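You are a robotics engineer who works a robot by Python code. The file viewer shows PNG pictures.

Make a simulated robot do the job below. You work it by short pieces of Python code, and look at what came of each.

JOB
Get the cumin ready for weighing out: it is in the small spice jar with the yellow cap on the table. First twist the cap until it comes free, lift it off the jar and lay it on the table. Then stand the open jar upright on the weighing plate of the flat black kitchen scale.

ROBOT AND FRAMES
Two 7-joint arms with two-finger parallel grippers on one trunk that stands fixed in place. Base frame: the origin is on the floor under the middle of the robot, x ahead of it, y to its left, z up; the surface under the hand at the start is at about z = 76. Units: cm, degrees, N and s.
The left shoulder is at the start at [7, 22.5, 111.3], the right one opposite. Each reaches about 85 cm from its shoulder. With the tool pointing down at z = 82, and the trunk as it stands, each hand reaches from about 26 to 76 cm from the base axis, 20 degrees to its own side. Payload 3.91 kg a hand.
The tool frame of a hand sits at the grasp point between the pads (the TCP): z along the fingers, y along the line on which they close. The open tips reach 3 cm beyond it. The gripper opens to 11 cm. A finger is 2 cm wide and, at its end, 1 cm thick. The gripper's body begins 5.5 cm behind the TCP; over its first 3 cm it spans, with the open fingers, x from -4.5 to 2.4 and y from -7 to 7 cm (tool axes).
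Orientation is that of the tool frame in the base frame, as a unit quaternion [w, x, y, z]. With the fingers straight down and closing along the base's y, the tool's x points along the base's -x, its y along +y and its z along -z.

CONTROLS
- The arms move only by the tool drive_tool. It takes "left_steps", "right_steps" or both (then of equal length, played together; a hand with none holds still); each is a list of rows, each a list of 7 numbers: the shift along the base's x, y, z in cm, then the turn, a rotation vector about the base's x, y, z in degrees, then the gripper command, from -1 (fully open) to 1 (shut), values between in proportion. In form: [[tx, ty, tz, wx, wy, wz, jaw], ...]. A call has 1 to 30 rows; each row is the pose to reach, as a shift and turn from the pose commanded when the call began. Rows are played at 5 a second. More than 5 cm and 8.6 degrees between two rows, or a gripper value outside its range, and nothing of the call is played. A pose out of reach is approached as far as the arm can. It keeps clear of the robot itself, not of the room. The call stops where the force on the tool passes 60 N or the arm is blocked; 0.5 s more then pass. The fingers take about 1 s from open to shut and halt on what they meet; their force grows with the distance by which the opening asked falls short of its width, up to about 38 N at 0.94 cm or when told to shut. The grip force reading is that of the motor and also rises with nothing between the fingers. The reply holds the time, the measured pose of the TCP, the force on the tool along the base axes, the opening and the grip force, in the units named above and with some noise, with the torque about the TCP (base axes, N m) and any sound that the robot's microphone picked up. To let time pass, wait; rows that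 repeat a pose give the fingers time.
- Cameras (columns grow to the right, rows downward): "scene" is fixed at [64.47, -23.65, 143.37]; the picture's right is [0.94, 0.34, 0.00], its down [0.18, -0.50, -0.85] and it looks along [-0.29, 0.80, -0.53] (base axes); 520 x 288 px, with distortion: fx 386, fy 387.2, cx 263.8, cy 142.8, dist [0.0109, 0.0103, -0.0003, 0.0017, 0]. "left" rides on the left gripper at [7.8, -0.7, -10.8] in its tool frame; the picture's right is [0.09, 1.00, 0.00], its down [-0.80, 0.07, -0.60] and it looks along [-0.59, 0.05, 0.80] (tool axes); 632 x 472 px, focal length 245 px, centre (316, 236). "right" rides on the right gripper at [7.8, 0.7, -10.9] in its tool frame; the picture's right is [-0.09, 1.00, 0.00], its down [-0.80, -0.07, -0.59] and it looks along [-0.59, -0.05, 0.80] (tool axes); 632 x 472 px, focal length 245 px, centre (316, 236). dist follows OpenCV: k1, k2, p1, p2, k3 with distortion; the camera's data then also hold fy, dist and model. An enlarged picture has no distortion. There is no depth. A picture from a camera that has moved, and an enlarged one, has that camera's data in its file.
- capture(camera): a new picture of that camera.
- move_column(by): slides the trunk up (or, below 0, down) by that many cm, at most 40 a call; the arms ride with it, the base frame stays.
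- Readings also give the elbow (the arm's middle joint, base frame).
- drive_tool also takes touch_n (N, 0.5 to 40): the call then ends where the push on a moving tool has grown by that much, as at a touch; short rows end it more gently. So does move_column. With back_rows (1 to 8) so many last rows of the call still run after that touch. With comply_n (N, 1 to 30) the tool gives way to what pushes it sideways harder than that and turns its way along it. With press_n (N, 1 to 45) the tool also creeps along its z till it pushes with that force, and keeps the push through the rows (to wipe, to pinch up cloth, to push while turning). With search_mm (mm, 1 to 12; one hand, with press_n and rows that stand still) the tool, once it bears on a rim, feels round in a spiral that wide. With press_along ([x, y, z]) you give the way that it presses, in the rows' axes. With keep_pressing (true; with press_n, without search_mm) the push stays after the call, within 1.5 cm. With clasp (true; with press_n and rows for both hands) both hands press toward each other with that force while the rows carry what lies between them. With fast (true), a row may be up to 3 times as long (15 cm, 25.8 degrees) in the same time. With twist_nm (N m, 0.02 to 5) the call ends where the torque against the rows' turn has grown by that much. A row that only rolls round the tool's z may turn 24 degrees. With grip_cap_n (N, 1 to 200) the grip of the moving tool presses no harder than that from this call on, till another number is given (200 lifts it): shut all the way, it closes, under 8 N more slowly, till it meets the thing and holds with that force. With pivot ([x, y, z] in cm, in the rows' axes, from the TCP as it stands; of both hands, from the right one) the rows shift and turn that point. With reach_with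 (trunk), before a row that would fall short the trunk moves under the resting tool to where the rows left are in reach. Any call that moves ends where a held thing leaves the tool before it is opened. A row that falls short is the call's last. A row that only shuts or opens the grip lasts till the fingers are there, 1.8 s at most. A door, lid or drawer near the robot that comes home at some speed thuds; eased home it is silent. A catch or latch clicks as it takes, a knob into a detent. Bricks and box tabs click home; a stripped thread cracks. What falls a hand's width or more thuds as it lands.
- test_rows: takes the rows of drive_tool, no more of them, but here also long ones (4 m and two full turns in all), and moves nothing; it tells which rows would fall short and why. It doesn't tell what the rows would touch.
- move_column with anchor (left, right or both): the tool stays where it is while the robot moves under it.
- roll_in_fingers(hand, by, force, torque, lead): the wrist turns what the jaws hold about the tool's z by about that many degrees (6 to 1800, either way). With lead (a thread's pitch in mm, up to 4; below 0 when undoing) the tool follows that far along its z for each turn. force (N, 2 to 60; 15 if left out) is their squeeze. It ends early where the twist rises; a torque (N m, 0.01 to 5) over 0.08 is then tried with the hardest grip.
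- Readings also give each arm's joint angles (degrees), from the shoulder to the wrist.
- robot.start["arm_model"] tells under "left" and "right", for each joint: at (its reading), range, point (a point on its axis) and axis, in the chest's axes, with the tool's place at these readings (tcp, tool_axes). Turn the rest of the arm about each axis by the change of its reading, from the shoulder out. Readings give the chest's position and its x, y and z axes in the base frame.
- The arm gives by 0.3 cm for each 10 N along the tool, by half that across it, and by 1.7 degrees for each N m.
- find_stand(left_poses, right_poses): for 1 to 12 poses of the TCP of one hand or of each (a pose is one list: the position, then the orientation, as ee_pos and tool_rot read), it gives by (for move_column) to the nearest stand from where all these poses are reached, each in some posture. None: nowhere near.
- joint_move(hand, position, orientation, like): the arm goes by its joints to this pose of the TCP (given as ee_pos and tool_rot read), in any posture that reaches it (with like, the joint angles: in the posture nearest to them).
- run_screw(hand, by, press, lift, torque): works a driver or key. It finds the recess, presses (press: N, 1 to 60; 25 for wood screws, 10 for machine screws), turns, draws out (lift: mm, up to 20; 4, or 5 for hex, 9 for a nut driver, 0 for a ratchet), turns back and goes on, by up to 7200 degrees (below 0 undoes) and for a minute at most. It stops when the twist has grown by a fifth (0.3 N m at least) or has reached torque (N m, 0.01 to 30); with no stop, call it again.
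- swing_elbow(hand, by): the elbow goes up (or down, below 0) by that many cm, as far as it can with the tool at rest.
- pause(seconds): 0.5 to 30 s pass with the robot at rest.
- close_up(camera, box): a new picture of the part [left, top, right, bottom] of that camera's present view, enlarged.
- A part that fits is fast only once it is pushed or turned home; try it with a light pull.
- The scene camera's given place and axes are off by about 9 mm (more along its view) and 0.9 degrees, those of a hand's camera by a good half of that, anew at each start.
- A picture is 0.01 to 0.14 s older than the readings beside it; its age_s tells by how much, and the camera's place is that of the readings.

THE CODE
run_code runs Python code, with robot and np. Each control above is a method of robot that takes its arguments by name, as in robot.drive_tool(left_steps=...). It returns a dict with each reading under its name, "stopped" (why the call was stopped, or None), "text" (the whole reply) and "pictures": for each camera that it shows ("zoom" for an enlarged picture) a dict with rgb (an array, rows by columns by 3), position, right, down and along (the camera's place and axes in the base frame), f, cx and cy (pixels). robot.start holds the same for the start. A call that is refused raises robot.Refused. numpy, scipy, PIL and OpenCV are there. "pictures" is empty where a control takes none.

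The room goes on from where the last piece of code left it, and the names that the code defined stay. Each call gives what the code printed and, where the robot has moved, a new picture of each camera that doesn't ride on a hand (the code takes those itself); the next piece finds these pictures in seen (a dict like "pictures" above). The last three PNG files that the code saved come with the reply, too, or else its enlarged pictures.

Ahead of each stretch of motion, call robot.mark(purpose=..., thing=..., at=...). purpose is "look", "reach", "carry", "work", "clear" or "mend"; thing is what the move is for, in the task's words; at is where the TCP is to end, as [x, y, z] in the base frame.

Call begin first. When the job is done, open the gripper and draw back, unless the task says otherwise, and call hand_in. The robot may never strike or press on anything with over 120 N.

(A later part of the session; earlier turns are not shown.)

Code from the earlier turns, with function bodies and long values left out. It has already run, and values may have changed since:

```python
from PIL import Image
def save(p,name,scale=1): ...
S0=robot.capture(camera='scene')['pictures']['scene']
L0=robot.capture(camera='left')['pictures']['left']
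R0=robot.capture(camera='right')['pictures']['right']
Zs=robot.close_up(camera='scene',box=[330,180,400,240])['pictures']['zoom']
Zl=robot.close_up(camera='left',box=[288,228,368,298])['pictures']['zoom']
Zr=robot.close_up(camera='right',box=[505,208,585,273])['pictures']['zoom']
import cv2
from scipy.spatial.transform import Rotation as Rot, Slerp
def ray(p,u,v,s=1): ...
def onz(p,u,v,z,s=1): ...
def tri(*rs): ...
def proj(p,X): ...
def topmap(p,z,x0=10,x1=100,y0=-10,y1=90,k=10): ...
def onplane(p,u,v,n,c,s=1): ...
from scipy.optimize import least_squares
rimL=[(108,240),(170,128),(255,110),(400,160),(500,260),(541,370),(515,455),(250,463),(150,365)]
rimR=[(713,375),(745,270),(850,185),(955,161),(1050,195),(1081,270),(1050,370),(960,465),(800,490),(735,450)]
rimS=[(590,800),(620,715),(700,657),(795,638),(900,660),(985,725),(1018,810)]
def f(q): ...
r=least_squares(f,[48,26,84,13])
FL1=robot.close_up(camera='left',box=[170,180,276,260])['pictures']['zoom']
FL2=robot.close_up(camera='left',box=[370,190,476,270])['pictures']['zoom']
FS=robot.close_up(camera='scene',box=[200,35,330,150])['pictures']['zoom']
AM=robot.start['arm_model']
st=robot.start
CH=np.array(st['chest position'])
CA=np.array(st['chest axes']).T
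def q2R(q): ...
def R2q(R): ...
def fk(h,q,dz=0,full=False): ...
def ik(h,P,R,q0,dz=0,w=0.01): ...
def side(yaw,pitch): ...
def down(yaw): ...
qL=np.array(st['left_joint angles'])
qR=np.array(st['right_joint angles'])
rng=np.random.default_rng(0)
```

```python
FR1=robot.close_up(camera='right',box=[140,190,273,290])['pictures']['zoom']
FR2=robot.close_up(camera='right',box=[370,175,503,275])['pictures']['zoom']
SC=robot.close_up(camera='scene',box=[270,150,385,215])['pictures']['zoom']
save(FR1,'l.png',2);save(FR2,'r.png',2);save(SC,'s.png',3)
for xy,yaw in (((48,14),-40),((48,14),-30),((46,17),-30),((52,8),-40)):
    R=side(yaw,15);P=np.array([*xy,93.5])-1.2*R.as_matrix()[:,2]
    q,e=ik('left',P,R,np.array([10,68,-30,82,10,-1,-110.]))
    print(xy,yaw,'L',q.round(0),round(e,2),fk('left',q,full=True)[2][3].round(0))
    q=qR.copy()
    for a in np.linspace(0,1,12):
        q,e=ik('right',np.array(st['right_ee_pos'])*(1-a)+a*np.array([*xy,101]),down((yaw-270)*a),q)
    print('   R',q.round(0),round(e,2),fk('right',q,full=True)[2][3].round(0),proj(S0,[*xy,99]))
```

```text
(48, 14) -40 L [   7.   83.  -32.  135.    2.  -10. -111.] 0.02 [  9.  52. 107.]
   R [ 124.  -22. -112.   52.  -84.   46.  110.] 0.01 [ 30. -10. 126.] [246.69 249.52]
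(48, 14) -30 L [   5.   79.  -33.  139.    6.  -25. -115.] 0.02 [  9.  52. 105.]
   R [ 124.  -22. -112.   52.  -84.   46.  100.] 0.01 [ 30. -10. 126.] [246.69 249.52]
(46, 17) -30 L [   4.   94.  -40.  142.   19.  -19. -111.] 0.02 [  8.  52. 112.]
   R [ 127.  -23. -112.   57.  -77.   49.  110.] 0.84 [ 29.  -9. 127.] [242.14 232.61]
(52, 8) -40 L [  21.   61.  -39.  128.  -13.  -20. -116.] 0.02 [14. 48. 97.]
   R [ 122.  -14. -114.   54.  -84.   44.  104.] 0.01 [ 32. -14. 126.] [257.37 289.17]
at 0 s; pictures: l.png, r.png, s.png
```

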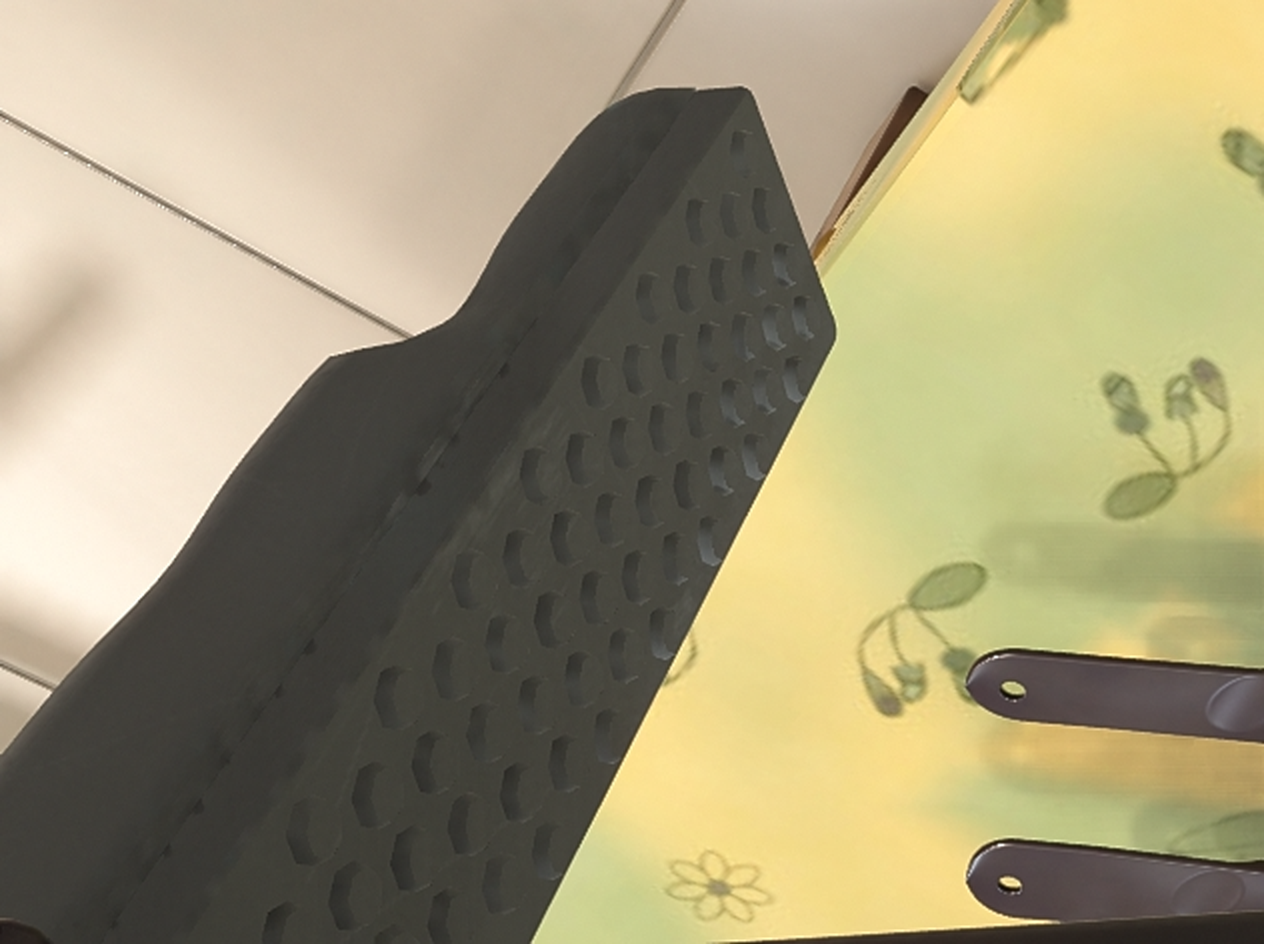

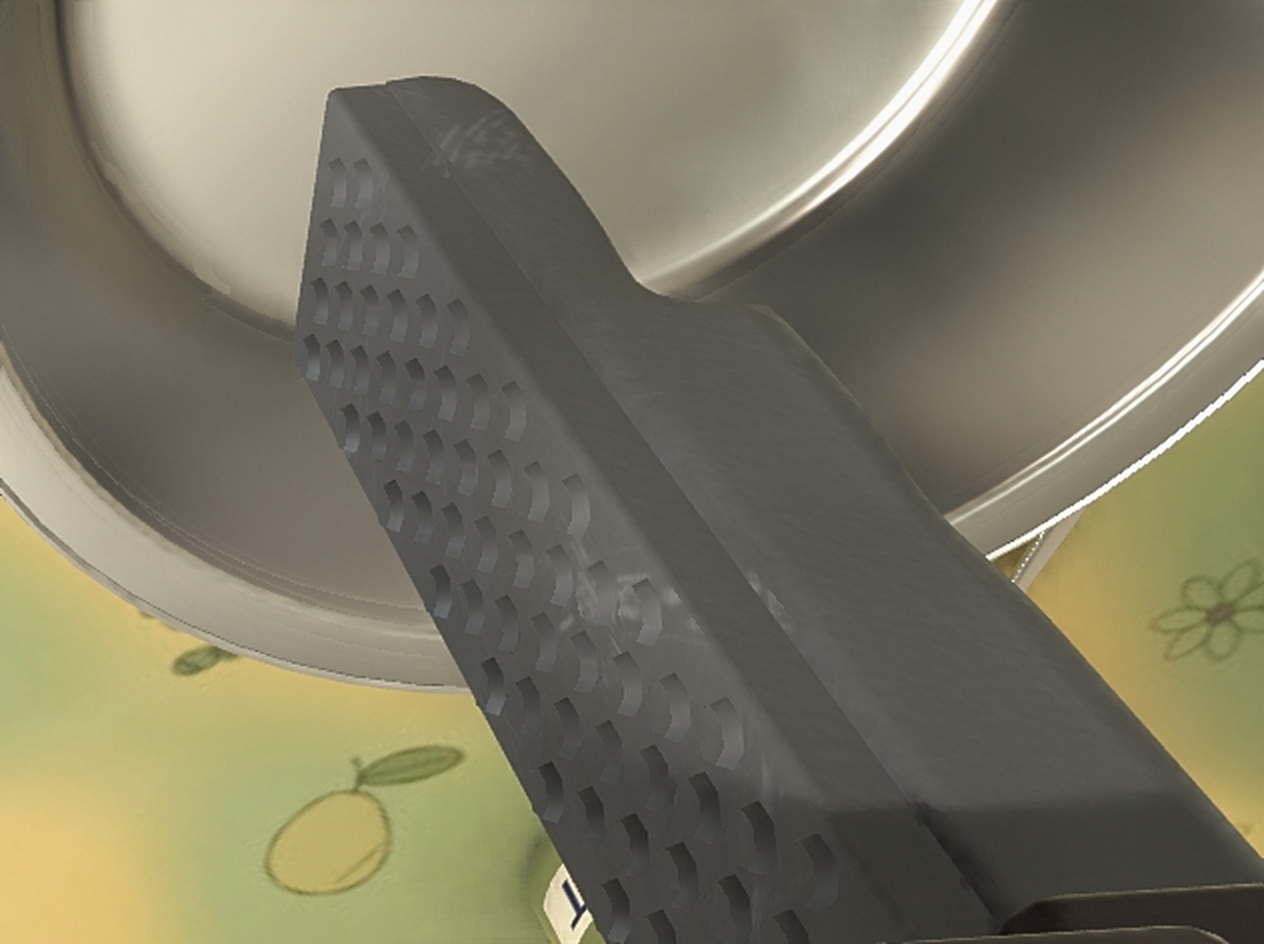

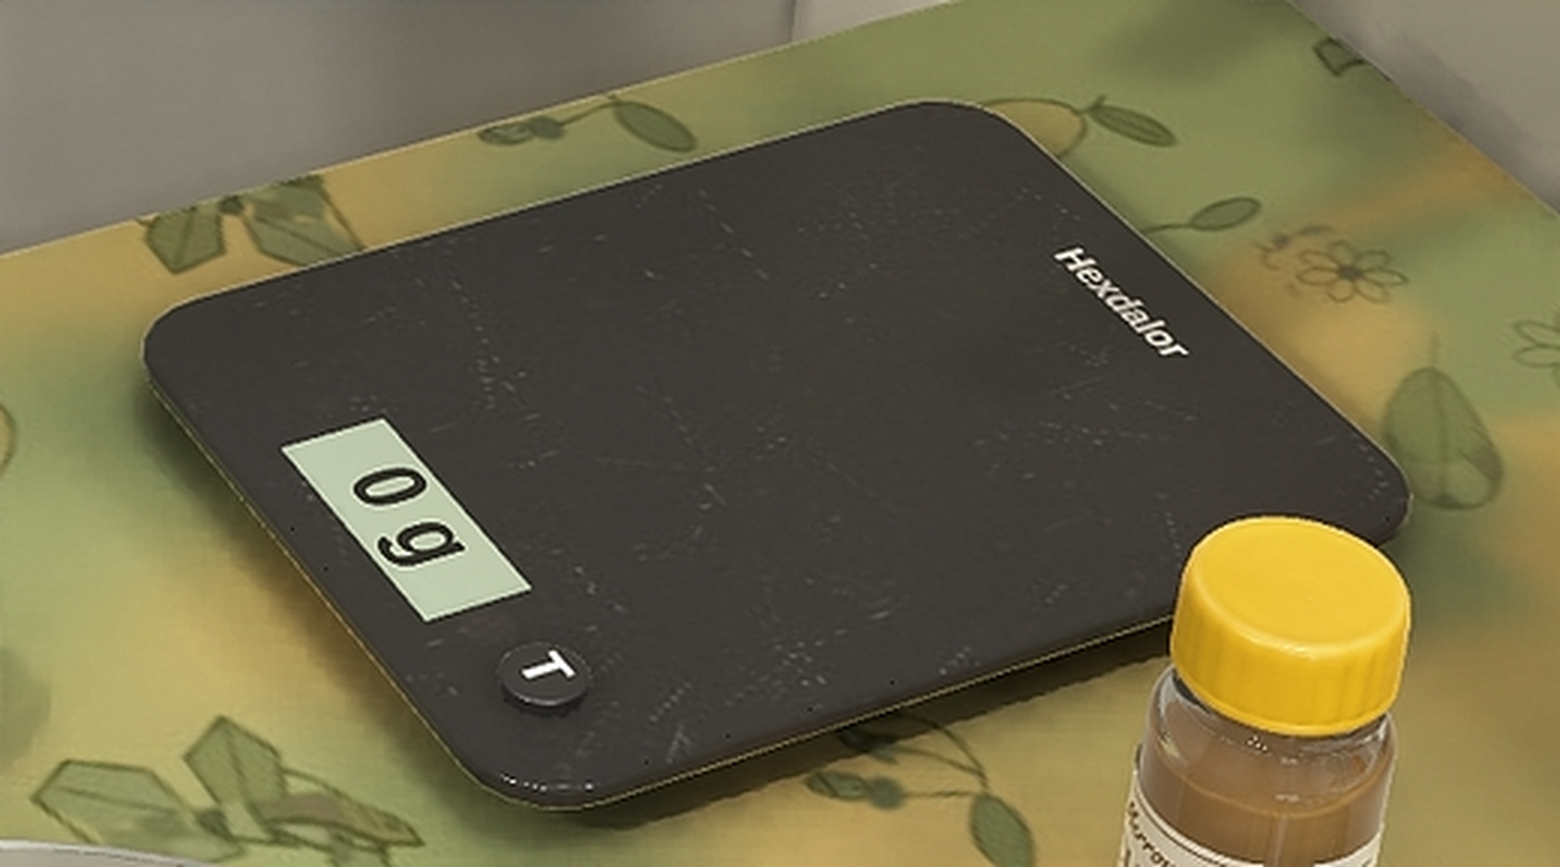

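```python
def ikm(h,P,R,q0,dz=0):
    rg=np.array(AM[h]['range'],float);Rm=R.as_matrix()
    def f(q):
        p,r=fk(h,q,dz);m=np.minimum(q-rg[:,0],rg[:,1]-q)[:6]
        return np.r_[p-P,cv2.Rodrigues(r@Rm.T)[0].ravel()*30,.3*np.exp(-m/12)]
    r=least_squares(f,np.clip(q0,rg[:,0]+1,rg[:,1]-1),bounds=(rg[:,0],rg[:,1]),max_nfev=40);return r.x,np.linalg.norm(r.fun[:6])
for dz in (0,10):
  for xy,yaw,z in (((48,14),-40,93),((48,8),-50,93),((44,8),-50,93),((48,2),-50,93),((48,2),-50,89),((45,4),-50,90)):
    R=side(yaw,20);P=np.array([*xy,z])-1.2*R.as_matrix()[:,2]
    q,e=ikm('left',P,R,np.array([10,68,-30,120,10,-1,-110.]),dz)
    q2,e2=ikm('right',np.array([*xy,z+7.3]),down(yaw-270),np.array([124,-10,-112,60,-70,46,110.]),dz)
    print(dz,xy,yaw,z,'L',q.round(0),round(e,2),'R',q2.round(0),round(e2,2),proj(S0,[*xy,z+5]))
```

```text
0 (48, 14) -40 93 L [   7.   82.  -27.  136.   -9.  -12. -107.] 0.0 R [ 133.  -21. -124.   63.  -60.   58.  128.] 0.02 [246.85 254.17]
0 (48, 8) -50 93 L [  20.   67.  -34.  131.  -23.  -11. -112.] 0.0 R [ 134.  -10. -122.   76.  -61.   51.  137.] 0.0 [230.67 285.47]
0 (44, 8) -50 93 L [   6.   72.  -25.  139.  -19.  -12. -113.] 0.01 R [ 137.   -6. -118.   86.  -59.   49.  144.] 0.0 [205.04 277.36]
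0 (48, 2) -50 93 L [  23.   52.  -37.  130.  -29.  -23. -116.] 0.0 R [ 136.    1. -123.   87.  -60.   48.  135.] 0.0 [211.3  322.99]
0 (48, 2) -50 89 L [  20.   52.  -42.  127.  -21.  -20. -123.] 0.0 R [ 131.    1. -123.   88.  -60.   42.  136.] 0.0 [213.46 341.41]
0 (45, 4) -50 90 L [   9.   56.  -31.  134.  -23.  -20. -123.] 0.0 R [ 134.    0. -120.   92.  -58.   43.  142.] 0.0 [199.81 316.64]
10 (48, 14) -40 93 L [   4.   72.  -40.  125.    1.   -8. -125.] 0.0 R [ 115.  -20. -118.   62.  -68.   38.  124.] 0.02 [246.85 254.17]
10 (48, 8) -50 93 L [  15.   63.  -46.  122.  -10.   -6. -128.] 0.0 R [ 120.   -8. -120.   78.  -62.   36.  137.] 0.0 [230.67 285.47]
10 (44, 8) -50 93 L [   8.   68.  -46.  128.   -4.   -7. -130.] 0.0 R [ 122.   -6. -117.   88.  -60.   33.  145.] 0.0 [205.04 277.36]
10 (48, 2) -50 93 L [  17.   51.  -48.  121.  -12.  -16. -132.] 0.0 R [ 122.    2. -122.   89.  -60.   33.  136.] 0.0 [211.3  322.99]
10 (48, 2) -50 89 L [  12.   48.  -48.  115.  -10.  -12. -139.] 0.0 R [ 116.    2. -122.   87.  -60.   27.  136.] 0.0 [213.46 341.41]
10 (45, 4) -50 90 L [   7.   55.  -46.  122.   -7.  -11. -138.] 0.0 R [ 119.   -0. -120.   92.  -59.   28.  142.] 0.0 [199.81 316.64]
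at 0 s; pictures: none, as the robot has not moved
```

```python
def patch(cam,base,X,half=3,k=40):
    X=np.array(X,float);c=np.array([X+[a*half,b*half,0] for a in(-1,1) for b in(-1,1)]);uv=proj(base,c);u0=proj(base,X)
    H,W=base['rgb'].shape[:2]
    if not(3<u0[0]<W-3 and 3<u0[1]<H-3): return None
    box=[max(0,int(uv[:,0].min())),max(0,int(uv[:,1].min())),min(W,int(uv[:,0].max())+1),min(H,int(uv[:,1].max())+1)]
    try: z=robot.close_up(camera=cam,box=box)['pictures']['zoom']
    except robot.Refused as e: print(e);return None
    xs=X[0]+half-np.arange(2*half*k)/k;ys=X[1]+half-np.arange(2*half*k)/k
    A,B=np.meshgrid(xs,ys,indexing='ij');uv=proj(z,np.stack([A,B,np.full_like(A,X[2])],-1)).astype('float32')
    return dict(im=cv2.remap(np.asarray(z['rgb']).astype('uint8'),uv[...,0],uv[...,1],cv2.INTER_LINEAR),X=X,half=half,k=k,pic=z)
marks=[(67.5,45.2,76),(58,53.5,76),(54,47.5,76),(46,48.5,76),(35,39,76),(32,19.8,76),(33.5,11.3,76),(47,0.3,76),(55,-3.5,76),(71.5,8,76),(36,57,76),(47,57.5,78),(50.8,53,78),(28.5,40,76)]
PT={}
for i,X in enumerate(marks):
    for cam,b in (('scene',S0),('left',L0),('right',R0)): PT[(i,cam,0)]=patch(cam,b,X)
def sheet(keys,name):
    Image.fromarray(np.vstack([np.hstack([PT[k]['im'] if PT.get(k) else np.zeros((240,240,3),'uint8') for k in row]) for row in keys])).save(name)
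sheet([[(i,c,0) for i in range(7)] for c in('scene','left','right')],'l.png')
sheet([[(i,c,0) for i in range(7,14)] for c in('scene','left','right')],'r.png')
```

```text
at 0 s; pictures: l.png, r.png
```

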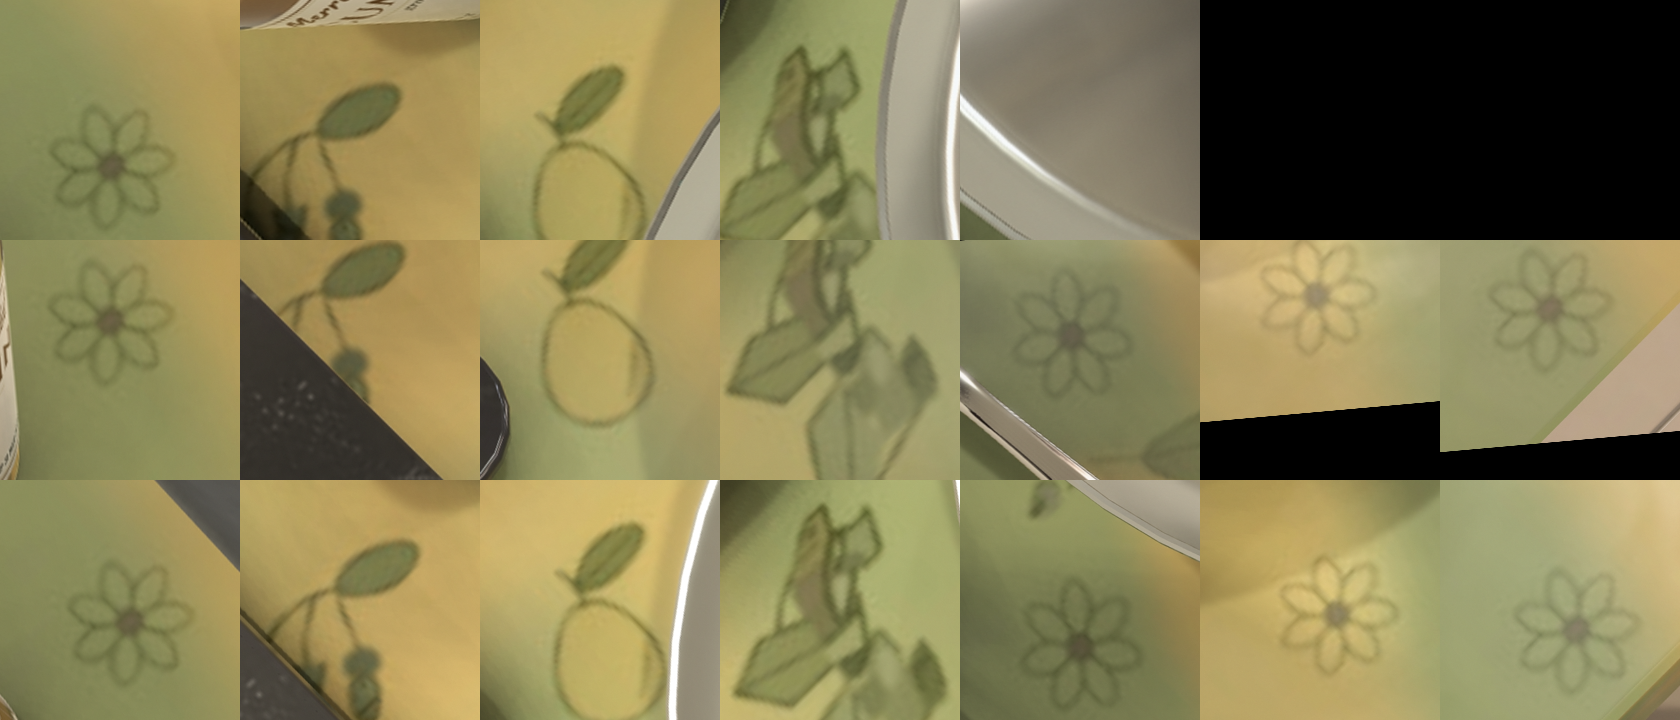

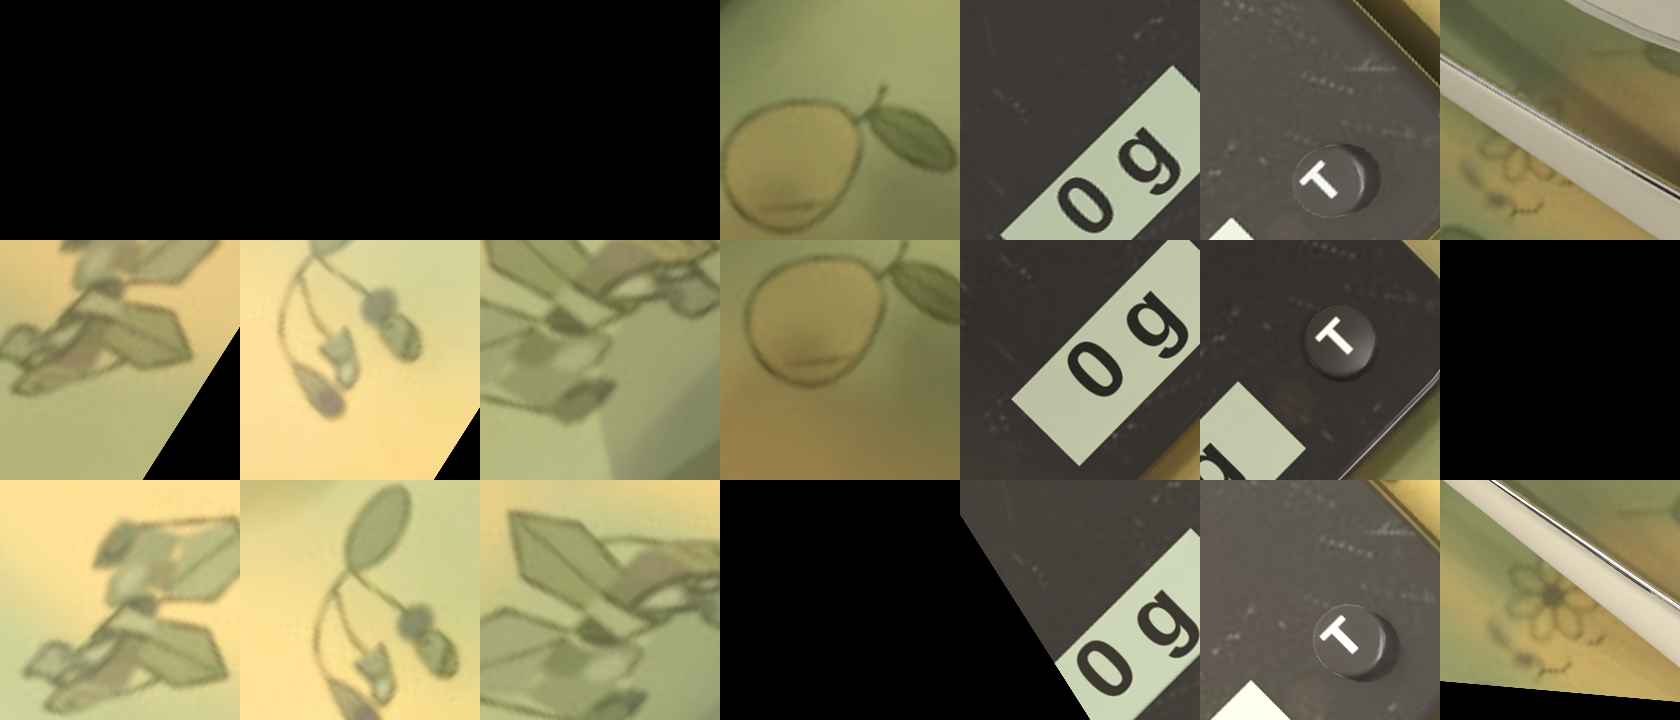

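```python
def pobs(key,u,v):
    p=PT[key];u%=240;v%=240
    X=p['X']+[p['half']-v/p['k'],p['half']-u/p['k'],0];return (key[1],p['pic'],proj(p['pic'],X))
def ob(cam,p,u,v,s=1): return (cam,p,np.array([(u+.5)/s-.5,(v+.5)/s-.5]))
raw={0:[(111,166),(110,321),(130,623)],1:[(359,110),(363,269),(378,568)],2:[(564,144),(570,301),(582,602)],3:[(801,47),None,(823,506)],
4:[None,(1072,336),(1080,646)],5:[None,(1317,295),(1338,614)],6:[None,(1550,309),(1577,629)],7:[None,(191,359),(228,680)],8:[None,(380,305),(416,623)],9:[None,(563,321),(594,633)],10:[(862,120),(886,274),None],
11:[(1085,205),(1095,369),(1105,668)],12:[(1231,218),(1238,382),(1251,681)]}
TR={}
for i,o in raw.items():
    TR[i]=dict(kind='table' if i<11 else 'free',obs=[pobs((i,c,0),*uv) for c,uv in zip(('scene','left','right'),o) if uv])
TR['cap']=dict(kind='free',obs=[ob('scene',Zs,533,131,2),ob('left',Zl,647,724,2),ob('right',Zr,908,704,2)])
TR['f2']=dict(kind='table',obs=[ob('scene',Zs,596,370,2),ob('left',Zl,850,367,2)])
TR['leaf']=dict(kind='table',obs=[ob('scene',SC,1226,214,3),ob('left',FL2,1018,585,2)])
def pose(r,h): return np.array(r[h+'_ee_pos'],float),q2R(r[h+'_tool_rot'])
PL0,RL0=pose(st,'left');PR0,RR0=pose(st,'right')
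TIPS=[(ob('left',FL1,747,181,2),PL0,RL0,(1,-1)),(ob('left',FL1,788,482,2),PL0,RL0,(-1,-1)),(ob('left',FL2,390,208,2),PL0,RL0,(1,1)),(ob('left',FL2,297,492,2),PL0,RL0,(-1,1)),
(ob('right',FR1,748,84,2),PR0,RR0,(1,-1)),(ob('right',FR1,838,334,2),PR0,RR0,(-1,-1)),(ob('right',FR2,330,88,2),PR0,RR0,(1,1)),(ob('right',FR2,293,347,2),PR0,RR0,(-1,1))]
KNOWN=[(ob('scene',FS,882,611,3),PL0+RL0.apply([0,5.5,3])),(ob('scene',FS,743,808,3),PL0+RL0.apply([0,-6.4,3]))]
CI={'scene':0,'left':1,'right':2};CAL=np.zeros((3,6))
def cor(cam,p,C=None):
    c=(CAL if C is None else C)[CI[cam]];M=np.c_[p['right'],p['down'],p['along']];q=dict(p)
    q['position']=np.array(p['position'])+M@c[:3];M2=M@cv2.Rodrigues(np.radians(c[3:]))[0];q['right'],q['down'],q['along']=M2.T;return q
def bundle(verbose=True):
    global CAL,ZT,PTS
    keys=list(TR);X0=[tri(*[ray(cor(c,p),*uv) for c,p,uv in TR[k]['obs']])[0] for k in keys]
    def e(o,X,C,s):
        O,d=ray(cor(o[0],o[1],C),*o[2]);return np.cross(X-O,d)/s
    def f(x):
        C=x[:18].reshape(3,6);zt,w,l=x[18:21];P=x[21:].reshape(-1,3)
        r=[C[0]/[.7,.7,1.2,.7,.7,.7],C[1]/.4,C[2]/.4,[(zt-76)/.6,(w-1)/.1,(l-3)/.08]]
        for k,X in zip(keys,P):
            for o in TR[k]['obs']: r.append(e(o,X,C,.06))
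            if TR[k]['kind']=='table': r.append([(X[2]-zt)/.02])
        for o,Pp,Rr,(a,b) in TIPS: r.append(e(o,Pp+Rr.apply([a*w,b*5.5,l]),C,.05))
        for o,X in KNOWN: r.append(e(o,X,C,.12))
        return np.concatenate(r)
    r=least_squares(f,np.r_[CAL.ravel(),76,1,3,np.ravel(X0)],method='lm')
    CAL=r.x[:18].reshape(3,6);ZT=r.x[18];PTS=dict(zip(keys,r.x[21:].reshape(-1,3)))
    print(CAL,r.x[18:21],'rms',np.sqrt(np.mean(r.fun**2)),np.abs(r.fun).max());print({k:PTS[k] for k in keys if TR[k]['kind']=='free'})
bundle()
def circ(c,z,r,n=90): a=np.linspace(0,2*np.pi,n);return np.c_[c[0]+r*np.cos(a),c[1]+r*np.sin(a),np.full(n,z)]
def overlay(cam,p,curves,name,s=2):
    im=cv2.resize(np.asarray(p['rgb']).astype('uint8'),None,fx=s,fy=s,interpolation=cv2.INTER_CUBIC);q=cor(cam,p)
    for c in curves: cv2.polylines(im,[(((proj(q,c)+.5)*s-.5)*16).astype('int32')],False,(255,0,255),1,cv2.LINE_AA,4)
    Image.fromarray(im).save(name)
J=PTS['cap'];cv=[circ(J,J[2],2.05),circ(J,J[2]-1.9,2.1),circ(J,ZT+.2,2.25),circ(J,ZT+7.5,2.25)]
overlay('scene',Zs,cv,'s.png',3);overlay('left',Zl,cv,'l.png');overlay('right',Zr,cv,'r.png')
```

```text
[[ 0.1   0.18  0.09 -0.28  0.22 -0.37]
 [-0.09 -0.7  -0.63  0.49 -0.27  0.25]
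 [ 0.26  0.09  0.84 -0.06  0.22 -0.08]] [75.98  0.96  2.94] rms 0.3591193020223831 2.0899124362562658
{11: array([45.65, 56.83, 77.83]), 12: array([49.1 , 54.72, 77.84]), 'cap': array([63.42, 49.4 , 86.25])}
at 0 s; pictures: s.png, l.png, r.png
```

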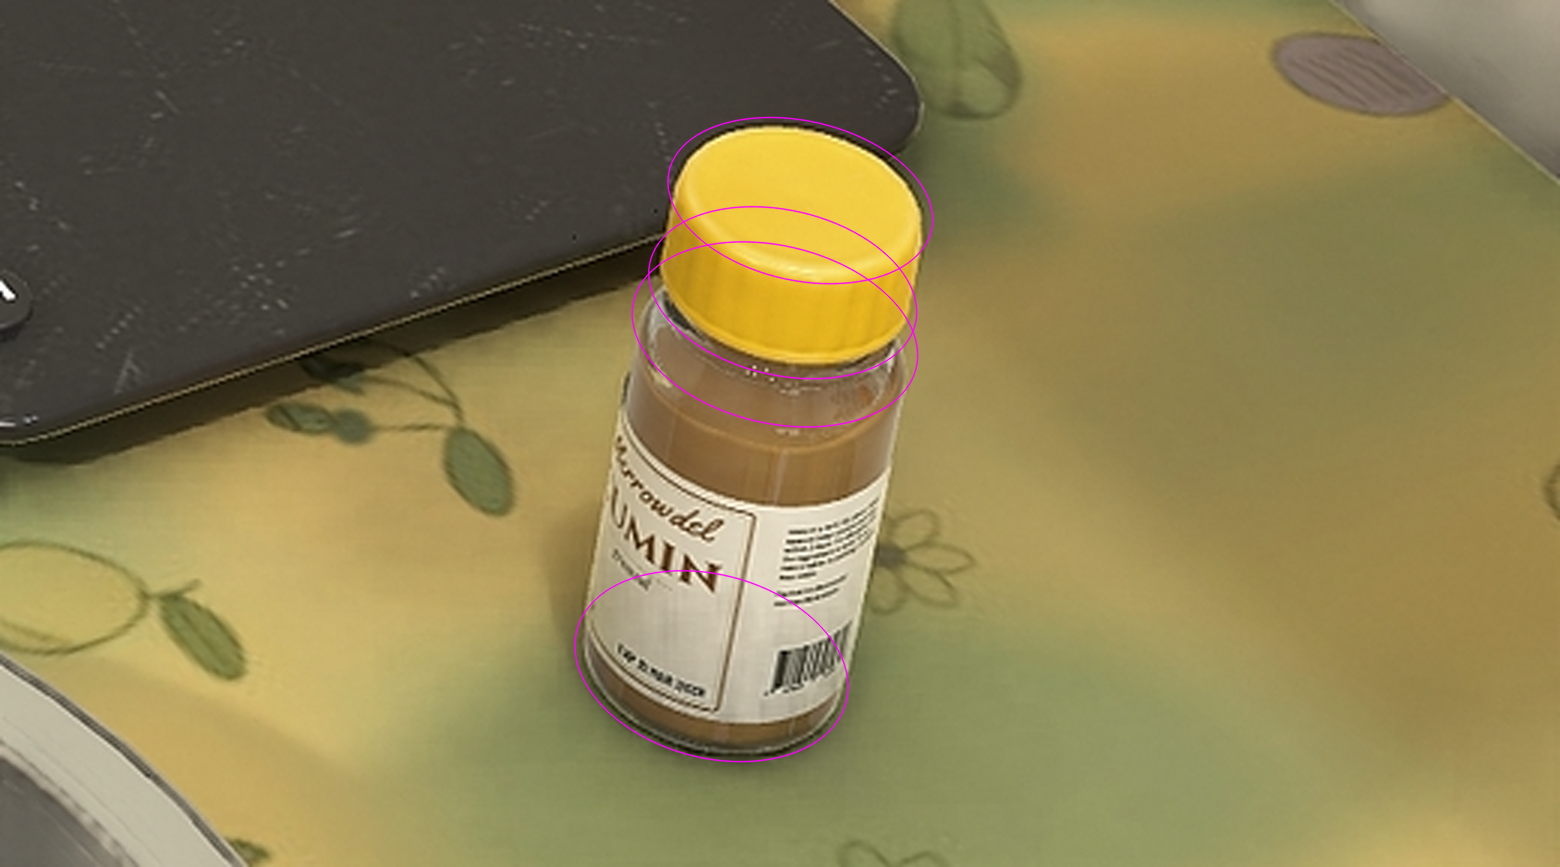

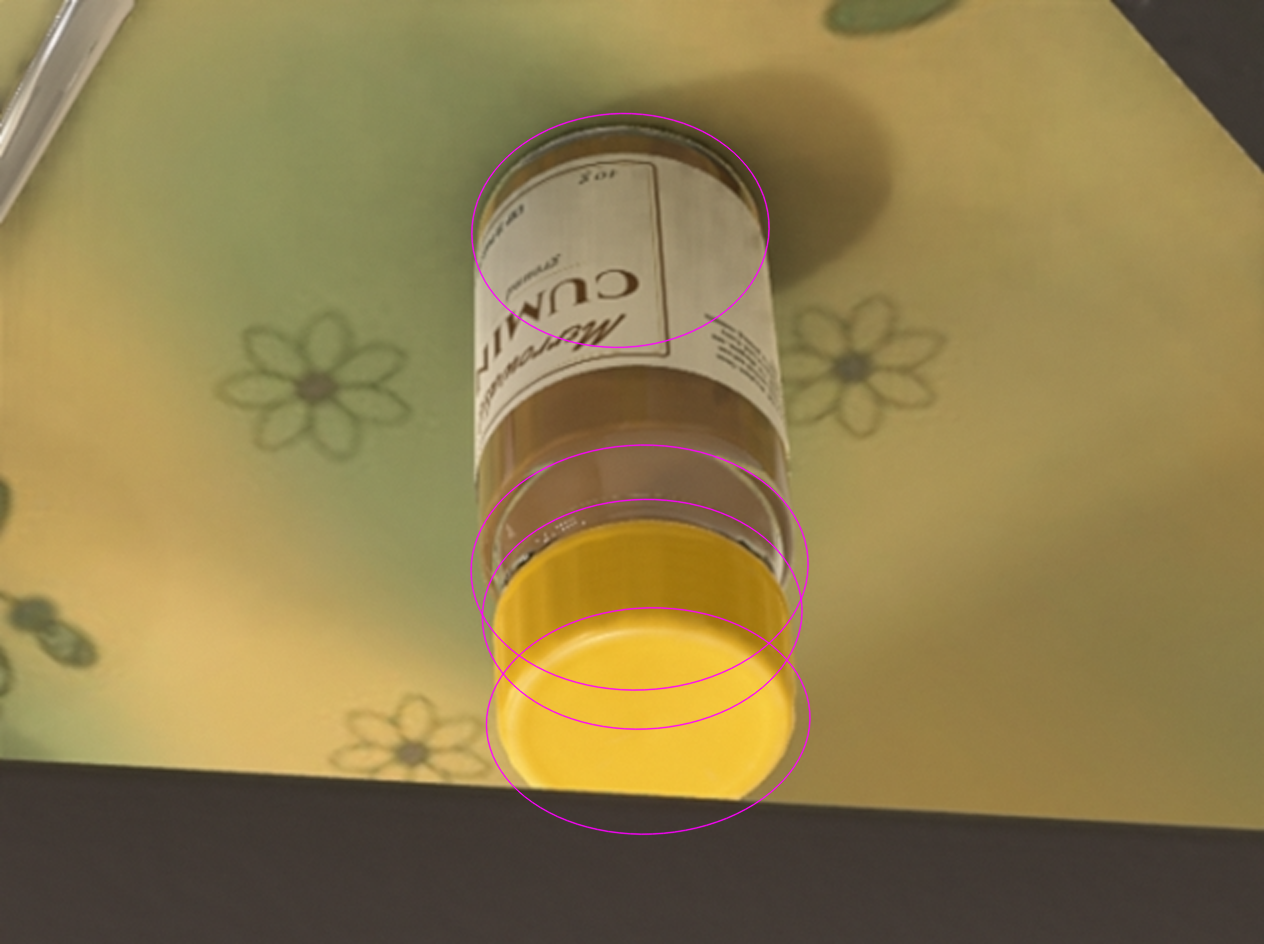

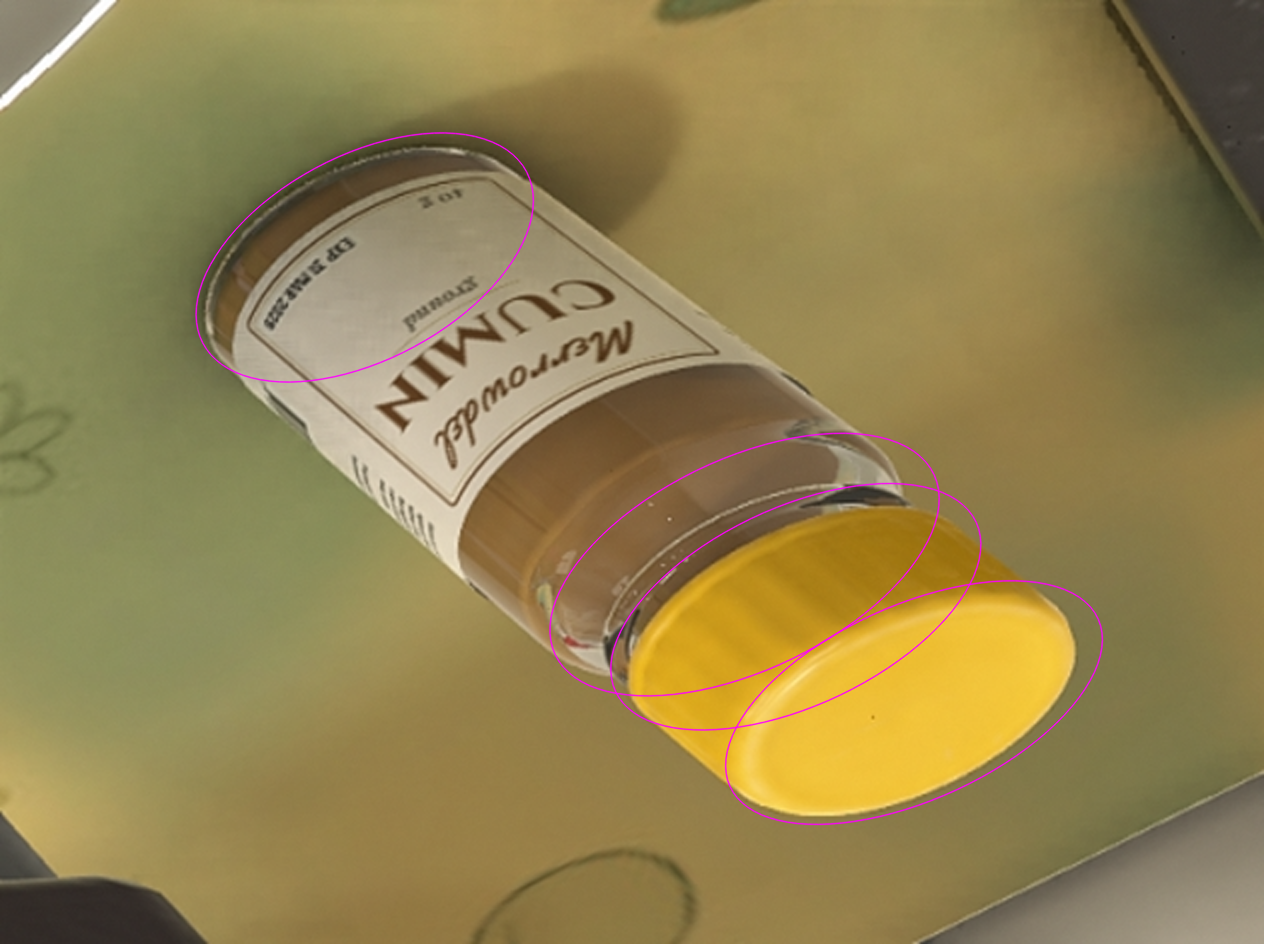

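```python
CMD={'left':[PL0.copy(),RL0],'right':[PR0.copy(),RR0]}
def jaw(w): return float(1-2*w/11)
def prof(n,ramp=4):
    v=np.minimum(1,np.minimum(np.arange(1,n+1),np.arange(n,0,-1))/ramp);return np.cumsum(v)/v.sum()
def rows(h,path):
    P0,R0_=CMD[h];return [[*map(float,P-P0),*map(float,(R*R0_.inv()).as_rotvec(degrees=True)),float(g)] for P,R,g in path]
def bez(pts,s):
    pts=[np.array(p,float) for p in pts]
    while len(pts)>1: pts=[a*(1-s)+b*s for a,b in zip(pts,pts[1:])]
    return pts[0]
def go(left=None,right=None,**kw):
    global last
    a={}
    if left: a['left_steps']=rows('left',left)
    if right: a['right_steps']=rows('right',right)
    last=robot.drive_tool(**a,**kw)
    for h,p in(('left',left),('right',right)):
        if p: CMD[h]=list(pose(last,h)) if last['stopped'] else [np.array(p[-1][0],float),p[-1][1]]
    print(last['text']);return last
RG=side(0,20);zg=RG.as_matrix()[:,2]
PG=np.array([J[0],J[1],76+4.4])-1.2*zg
PRE=PG-6*zg
path=[]
for s in prof(27,4):
    R=Rot.from_euler('y',-70*s,degrees=True)*down(-180*s)
    path.append((bez([PL0,PL0+[3,1,-8],PRE-6*zg+[0,0,2],PRE],s),R,jaw(11-3*s)))
print((path[-1][1]*RG.inv()).magnitude(),PRE)
q=qL.copy()
for P,R,g in path[::3]+[path[-1]]:
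    q,e=ik('left',P,R,q);print(P,q.round(0),round(e,2),fk('left',q,full=True)[2][3].round(0))
print(robot.test_rows(left_steps=rows('left',path))['text'])
```

```text
3.548678100692191e-16 [56.66 49.4  82.86]
[ 41.29  45.5  104.14] [ -6. 133.   6.  99. -78.  41. 106.] 0.0 [ 11.  44. 132.]
[ 42.26  45.84 101.85] [ -1. 128.   1. 104. -71.  34.  94.] 0.01 [  9.  46. 130.]
[43.8  46.4  98.74] [  5. 123.  -7. 109. -61.  24.  75.] 0.01 [  7.  48. 128.]
[45.6  47.04 95.64] [ 10. 121. -18. 112. -47.  15.  54.] 0.01 [  6.  49. 126.]
[47.59 47.7  92.63] [ 10. 119. -27. 113. -32.   7.  30.] 0.01 [  6.  49. 125.]
[49.72 48.33 89.8 ] [  5. 117. -32. 112. -16.  -0.   5.] 0.01 [  7.  50. 124.]
[51.92 48.85 87.21] [ -2. 112. -33. 109.  -2.  -6. -23.] 0.01 [  9.  51. 122.]
[54.13 49.23 84.96] [ -9. 103. -30. 104.   9.  -9. -54.] 0.01 [ 10.  52. 117.]
[56.13 49.39 83.26] [-43. 104.  -6.  97.  27. -11. -74.] 0.05 [ 13.  52. 115.]
[56.66 49.4  82.86] [-52. 107.  -1.  95.  33. -13. -78.] 0.01 [ 15.  51. 115.]
every row is in reach
at 0 s; pictures: scene
```

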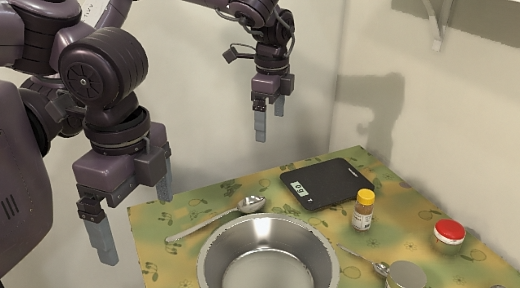

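```python
robot.mark(purpose='reach',thing='spice jar with the yellow cap',at=PG.tolist())
go(left=path)
L1=robot.capture(camera='left')['pictures']['left']
cv=[circ(J,J[2]-.1,1.9),circ(J,J[2]-1.75,1.93),circ(J,ZT+.2,2.12),circ(J,ZT+7.5,2.12)]
overlay('left',L1,cv,'l.png')
for i,X in enumerate(marks): PT[(i,'left',1)]=patch('left',L1,X) if i in(0,1,2) else None
sheet([[(i,'left',1) for i in range(3)]],'r.png')
```

```text
clock: 6.6
left_ee_pos: [56.61, 49.37, 82.92]
left_tool_rot: [0.003, 0.82, 0.001, 0.572]
left_wrist_force: [0.6, -0.3, -0.1]
left_torque: [0.01, 0.0, 0.02]
left_grip_width: 8.05
left_grip_force: 0.1
left_joint angles: [-16.6, 87.2, -18.9, 97.8, 15.6, -7.6, -94.7]
left_elbow: [8.15, 52.59, 108.94]
right_ee_pos: [37.2, 5.39, 109.96]
right_tool_rot: [-0.001, 0.001, 1.0, -0.001]
right_wrist_force: [-0.4, -0.5, 0.1]
right_torque: [-0.02, 0.02, 0.03]
right_grip_width: 11.0
right_grip_force: 0.0
right_joint angles: [154.6, 3.1, -112.9, 98.1, -59.2, 61.1, -171.0]
right_elbow: [20.66, -22.39, 138.03]
left joints allow a turn about the tool's z of: [70.0, -360.0]
trunk travel left (down, up): [-60.8, 33.2]
chest position: [0.29, 0.24, 111.36]
chest axes: [[1.0, 0.0, -0.0029], [0.0, 1.0, -0.0024], [0.0029, 0.0024, 1.0]]
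at 7 s; pictures: scene, l.png, r.png
```

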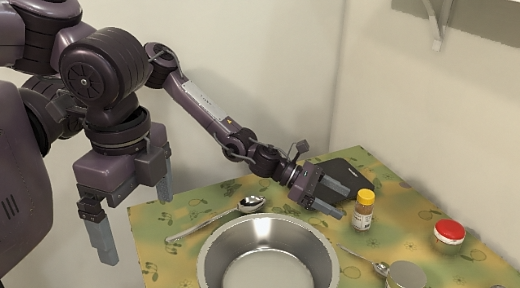

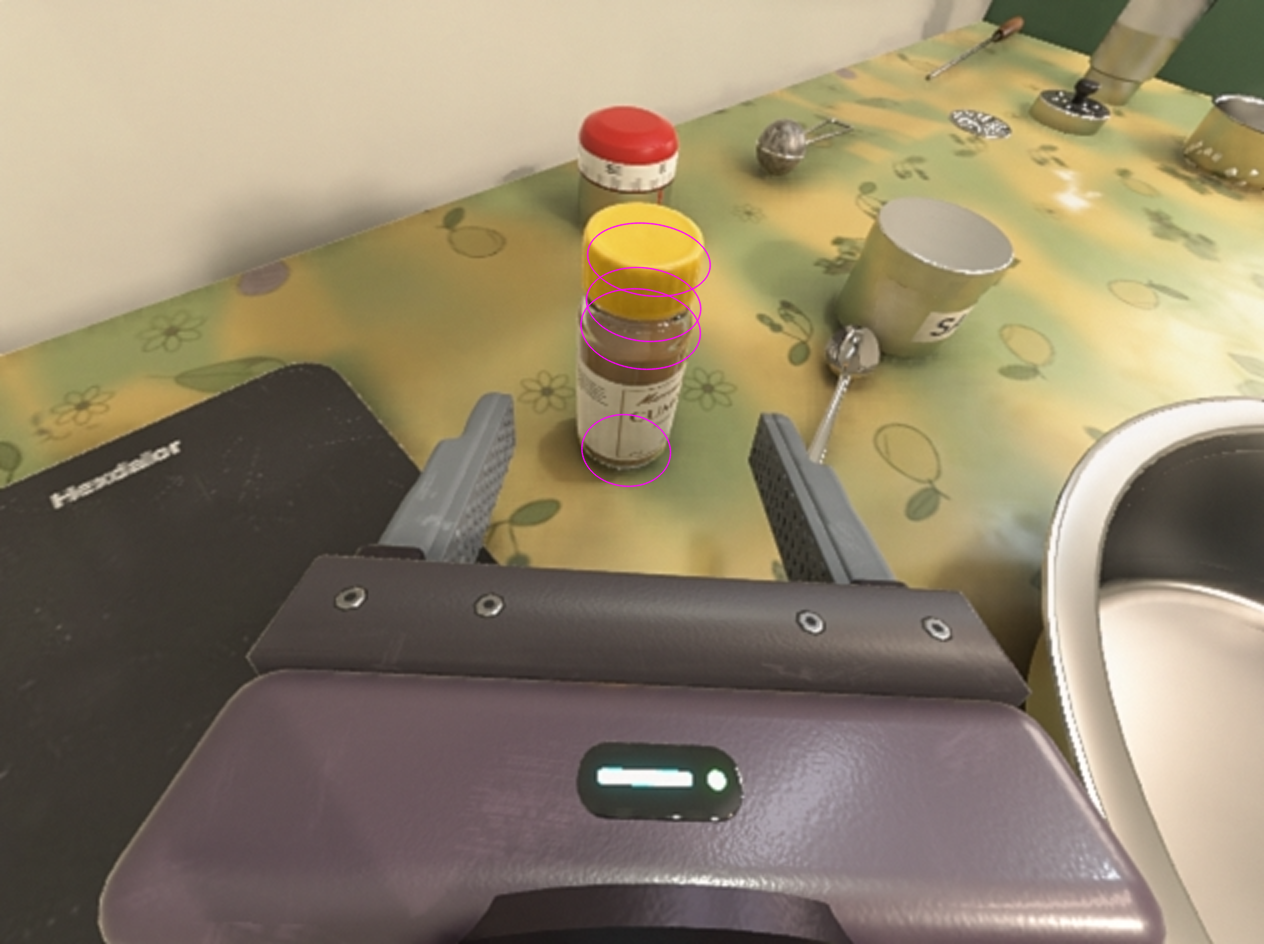

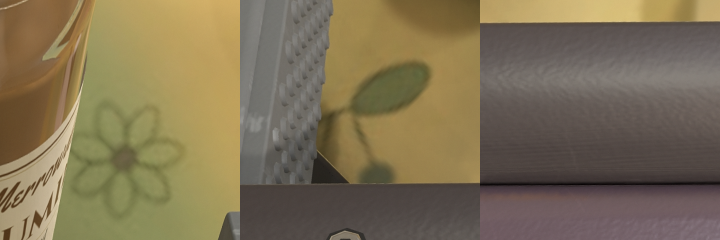

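```python
PL1,RL1=pose(last,'left')
Zl1=robot.close_up(camera='left',box=[220,92,420,242])['pictures']['zoom']
Zs1=robot.close_up(camera='scene',box=[280,160,390,235])['pictures']['zoom']
Zr1=robot.close_up(camera='right',box=[480,150,632,275])['pictures']['zoom']
def fingers(P,R,w): return [P+R.apply([[1,s*w/2,-3],[1,s*w/2,3],[-1,s*w/2,3],[-1,s*w/2,-3]]) for s in(-1,1)]
cv2_=cv+fingers(PL1,RL1,8.05)
overlay('left',Zl1,cv2_,'l.png');overlay('scene',Zs1,cv2_,'s.png',3);overlay('right',Zr1,cv2_,'r.png')
print(L1['position'],RL1.inv().apply(L1['position']-PL1),RL0.inv().apply(L0['position']-PL0))
print(RL1.inv().apply(L1['along']),RL0.inv().apply(L0['along']))
print(fk('left',np.array(last['left_joint angles'])))
```

```text
[49.21 50.05 94.09] [  7.93  -0.6  -10.8 ] [  7.53  -0.65 -11.08]
[-0.59  0.05  0.8 ] [-0.59  0.05  0.8 ]
(array([56.26, 49.05, 83.43]), array([[ 0.34, -0.  ,  0.94],
       [ 0.  , -1.  , -0.  ],
       [ 0.94,  0.  , -0.34]]))
at 7 s; pictures: l.png, s.png, r.png
```

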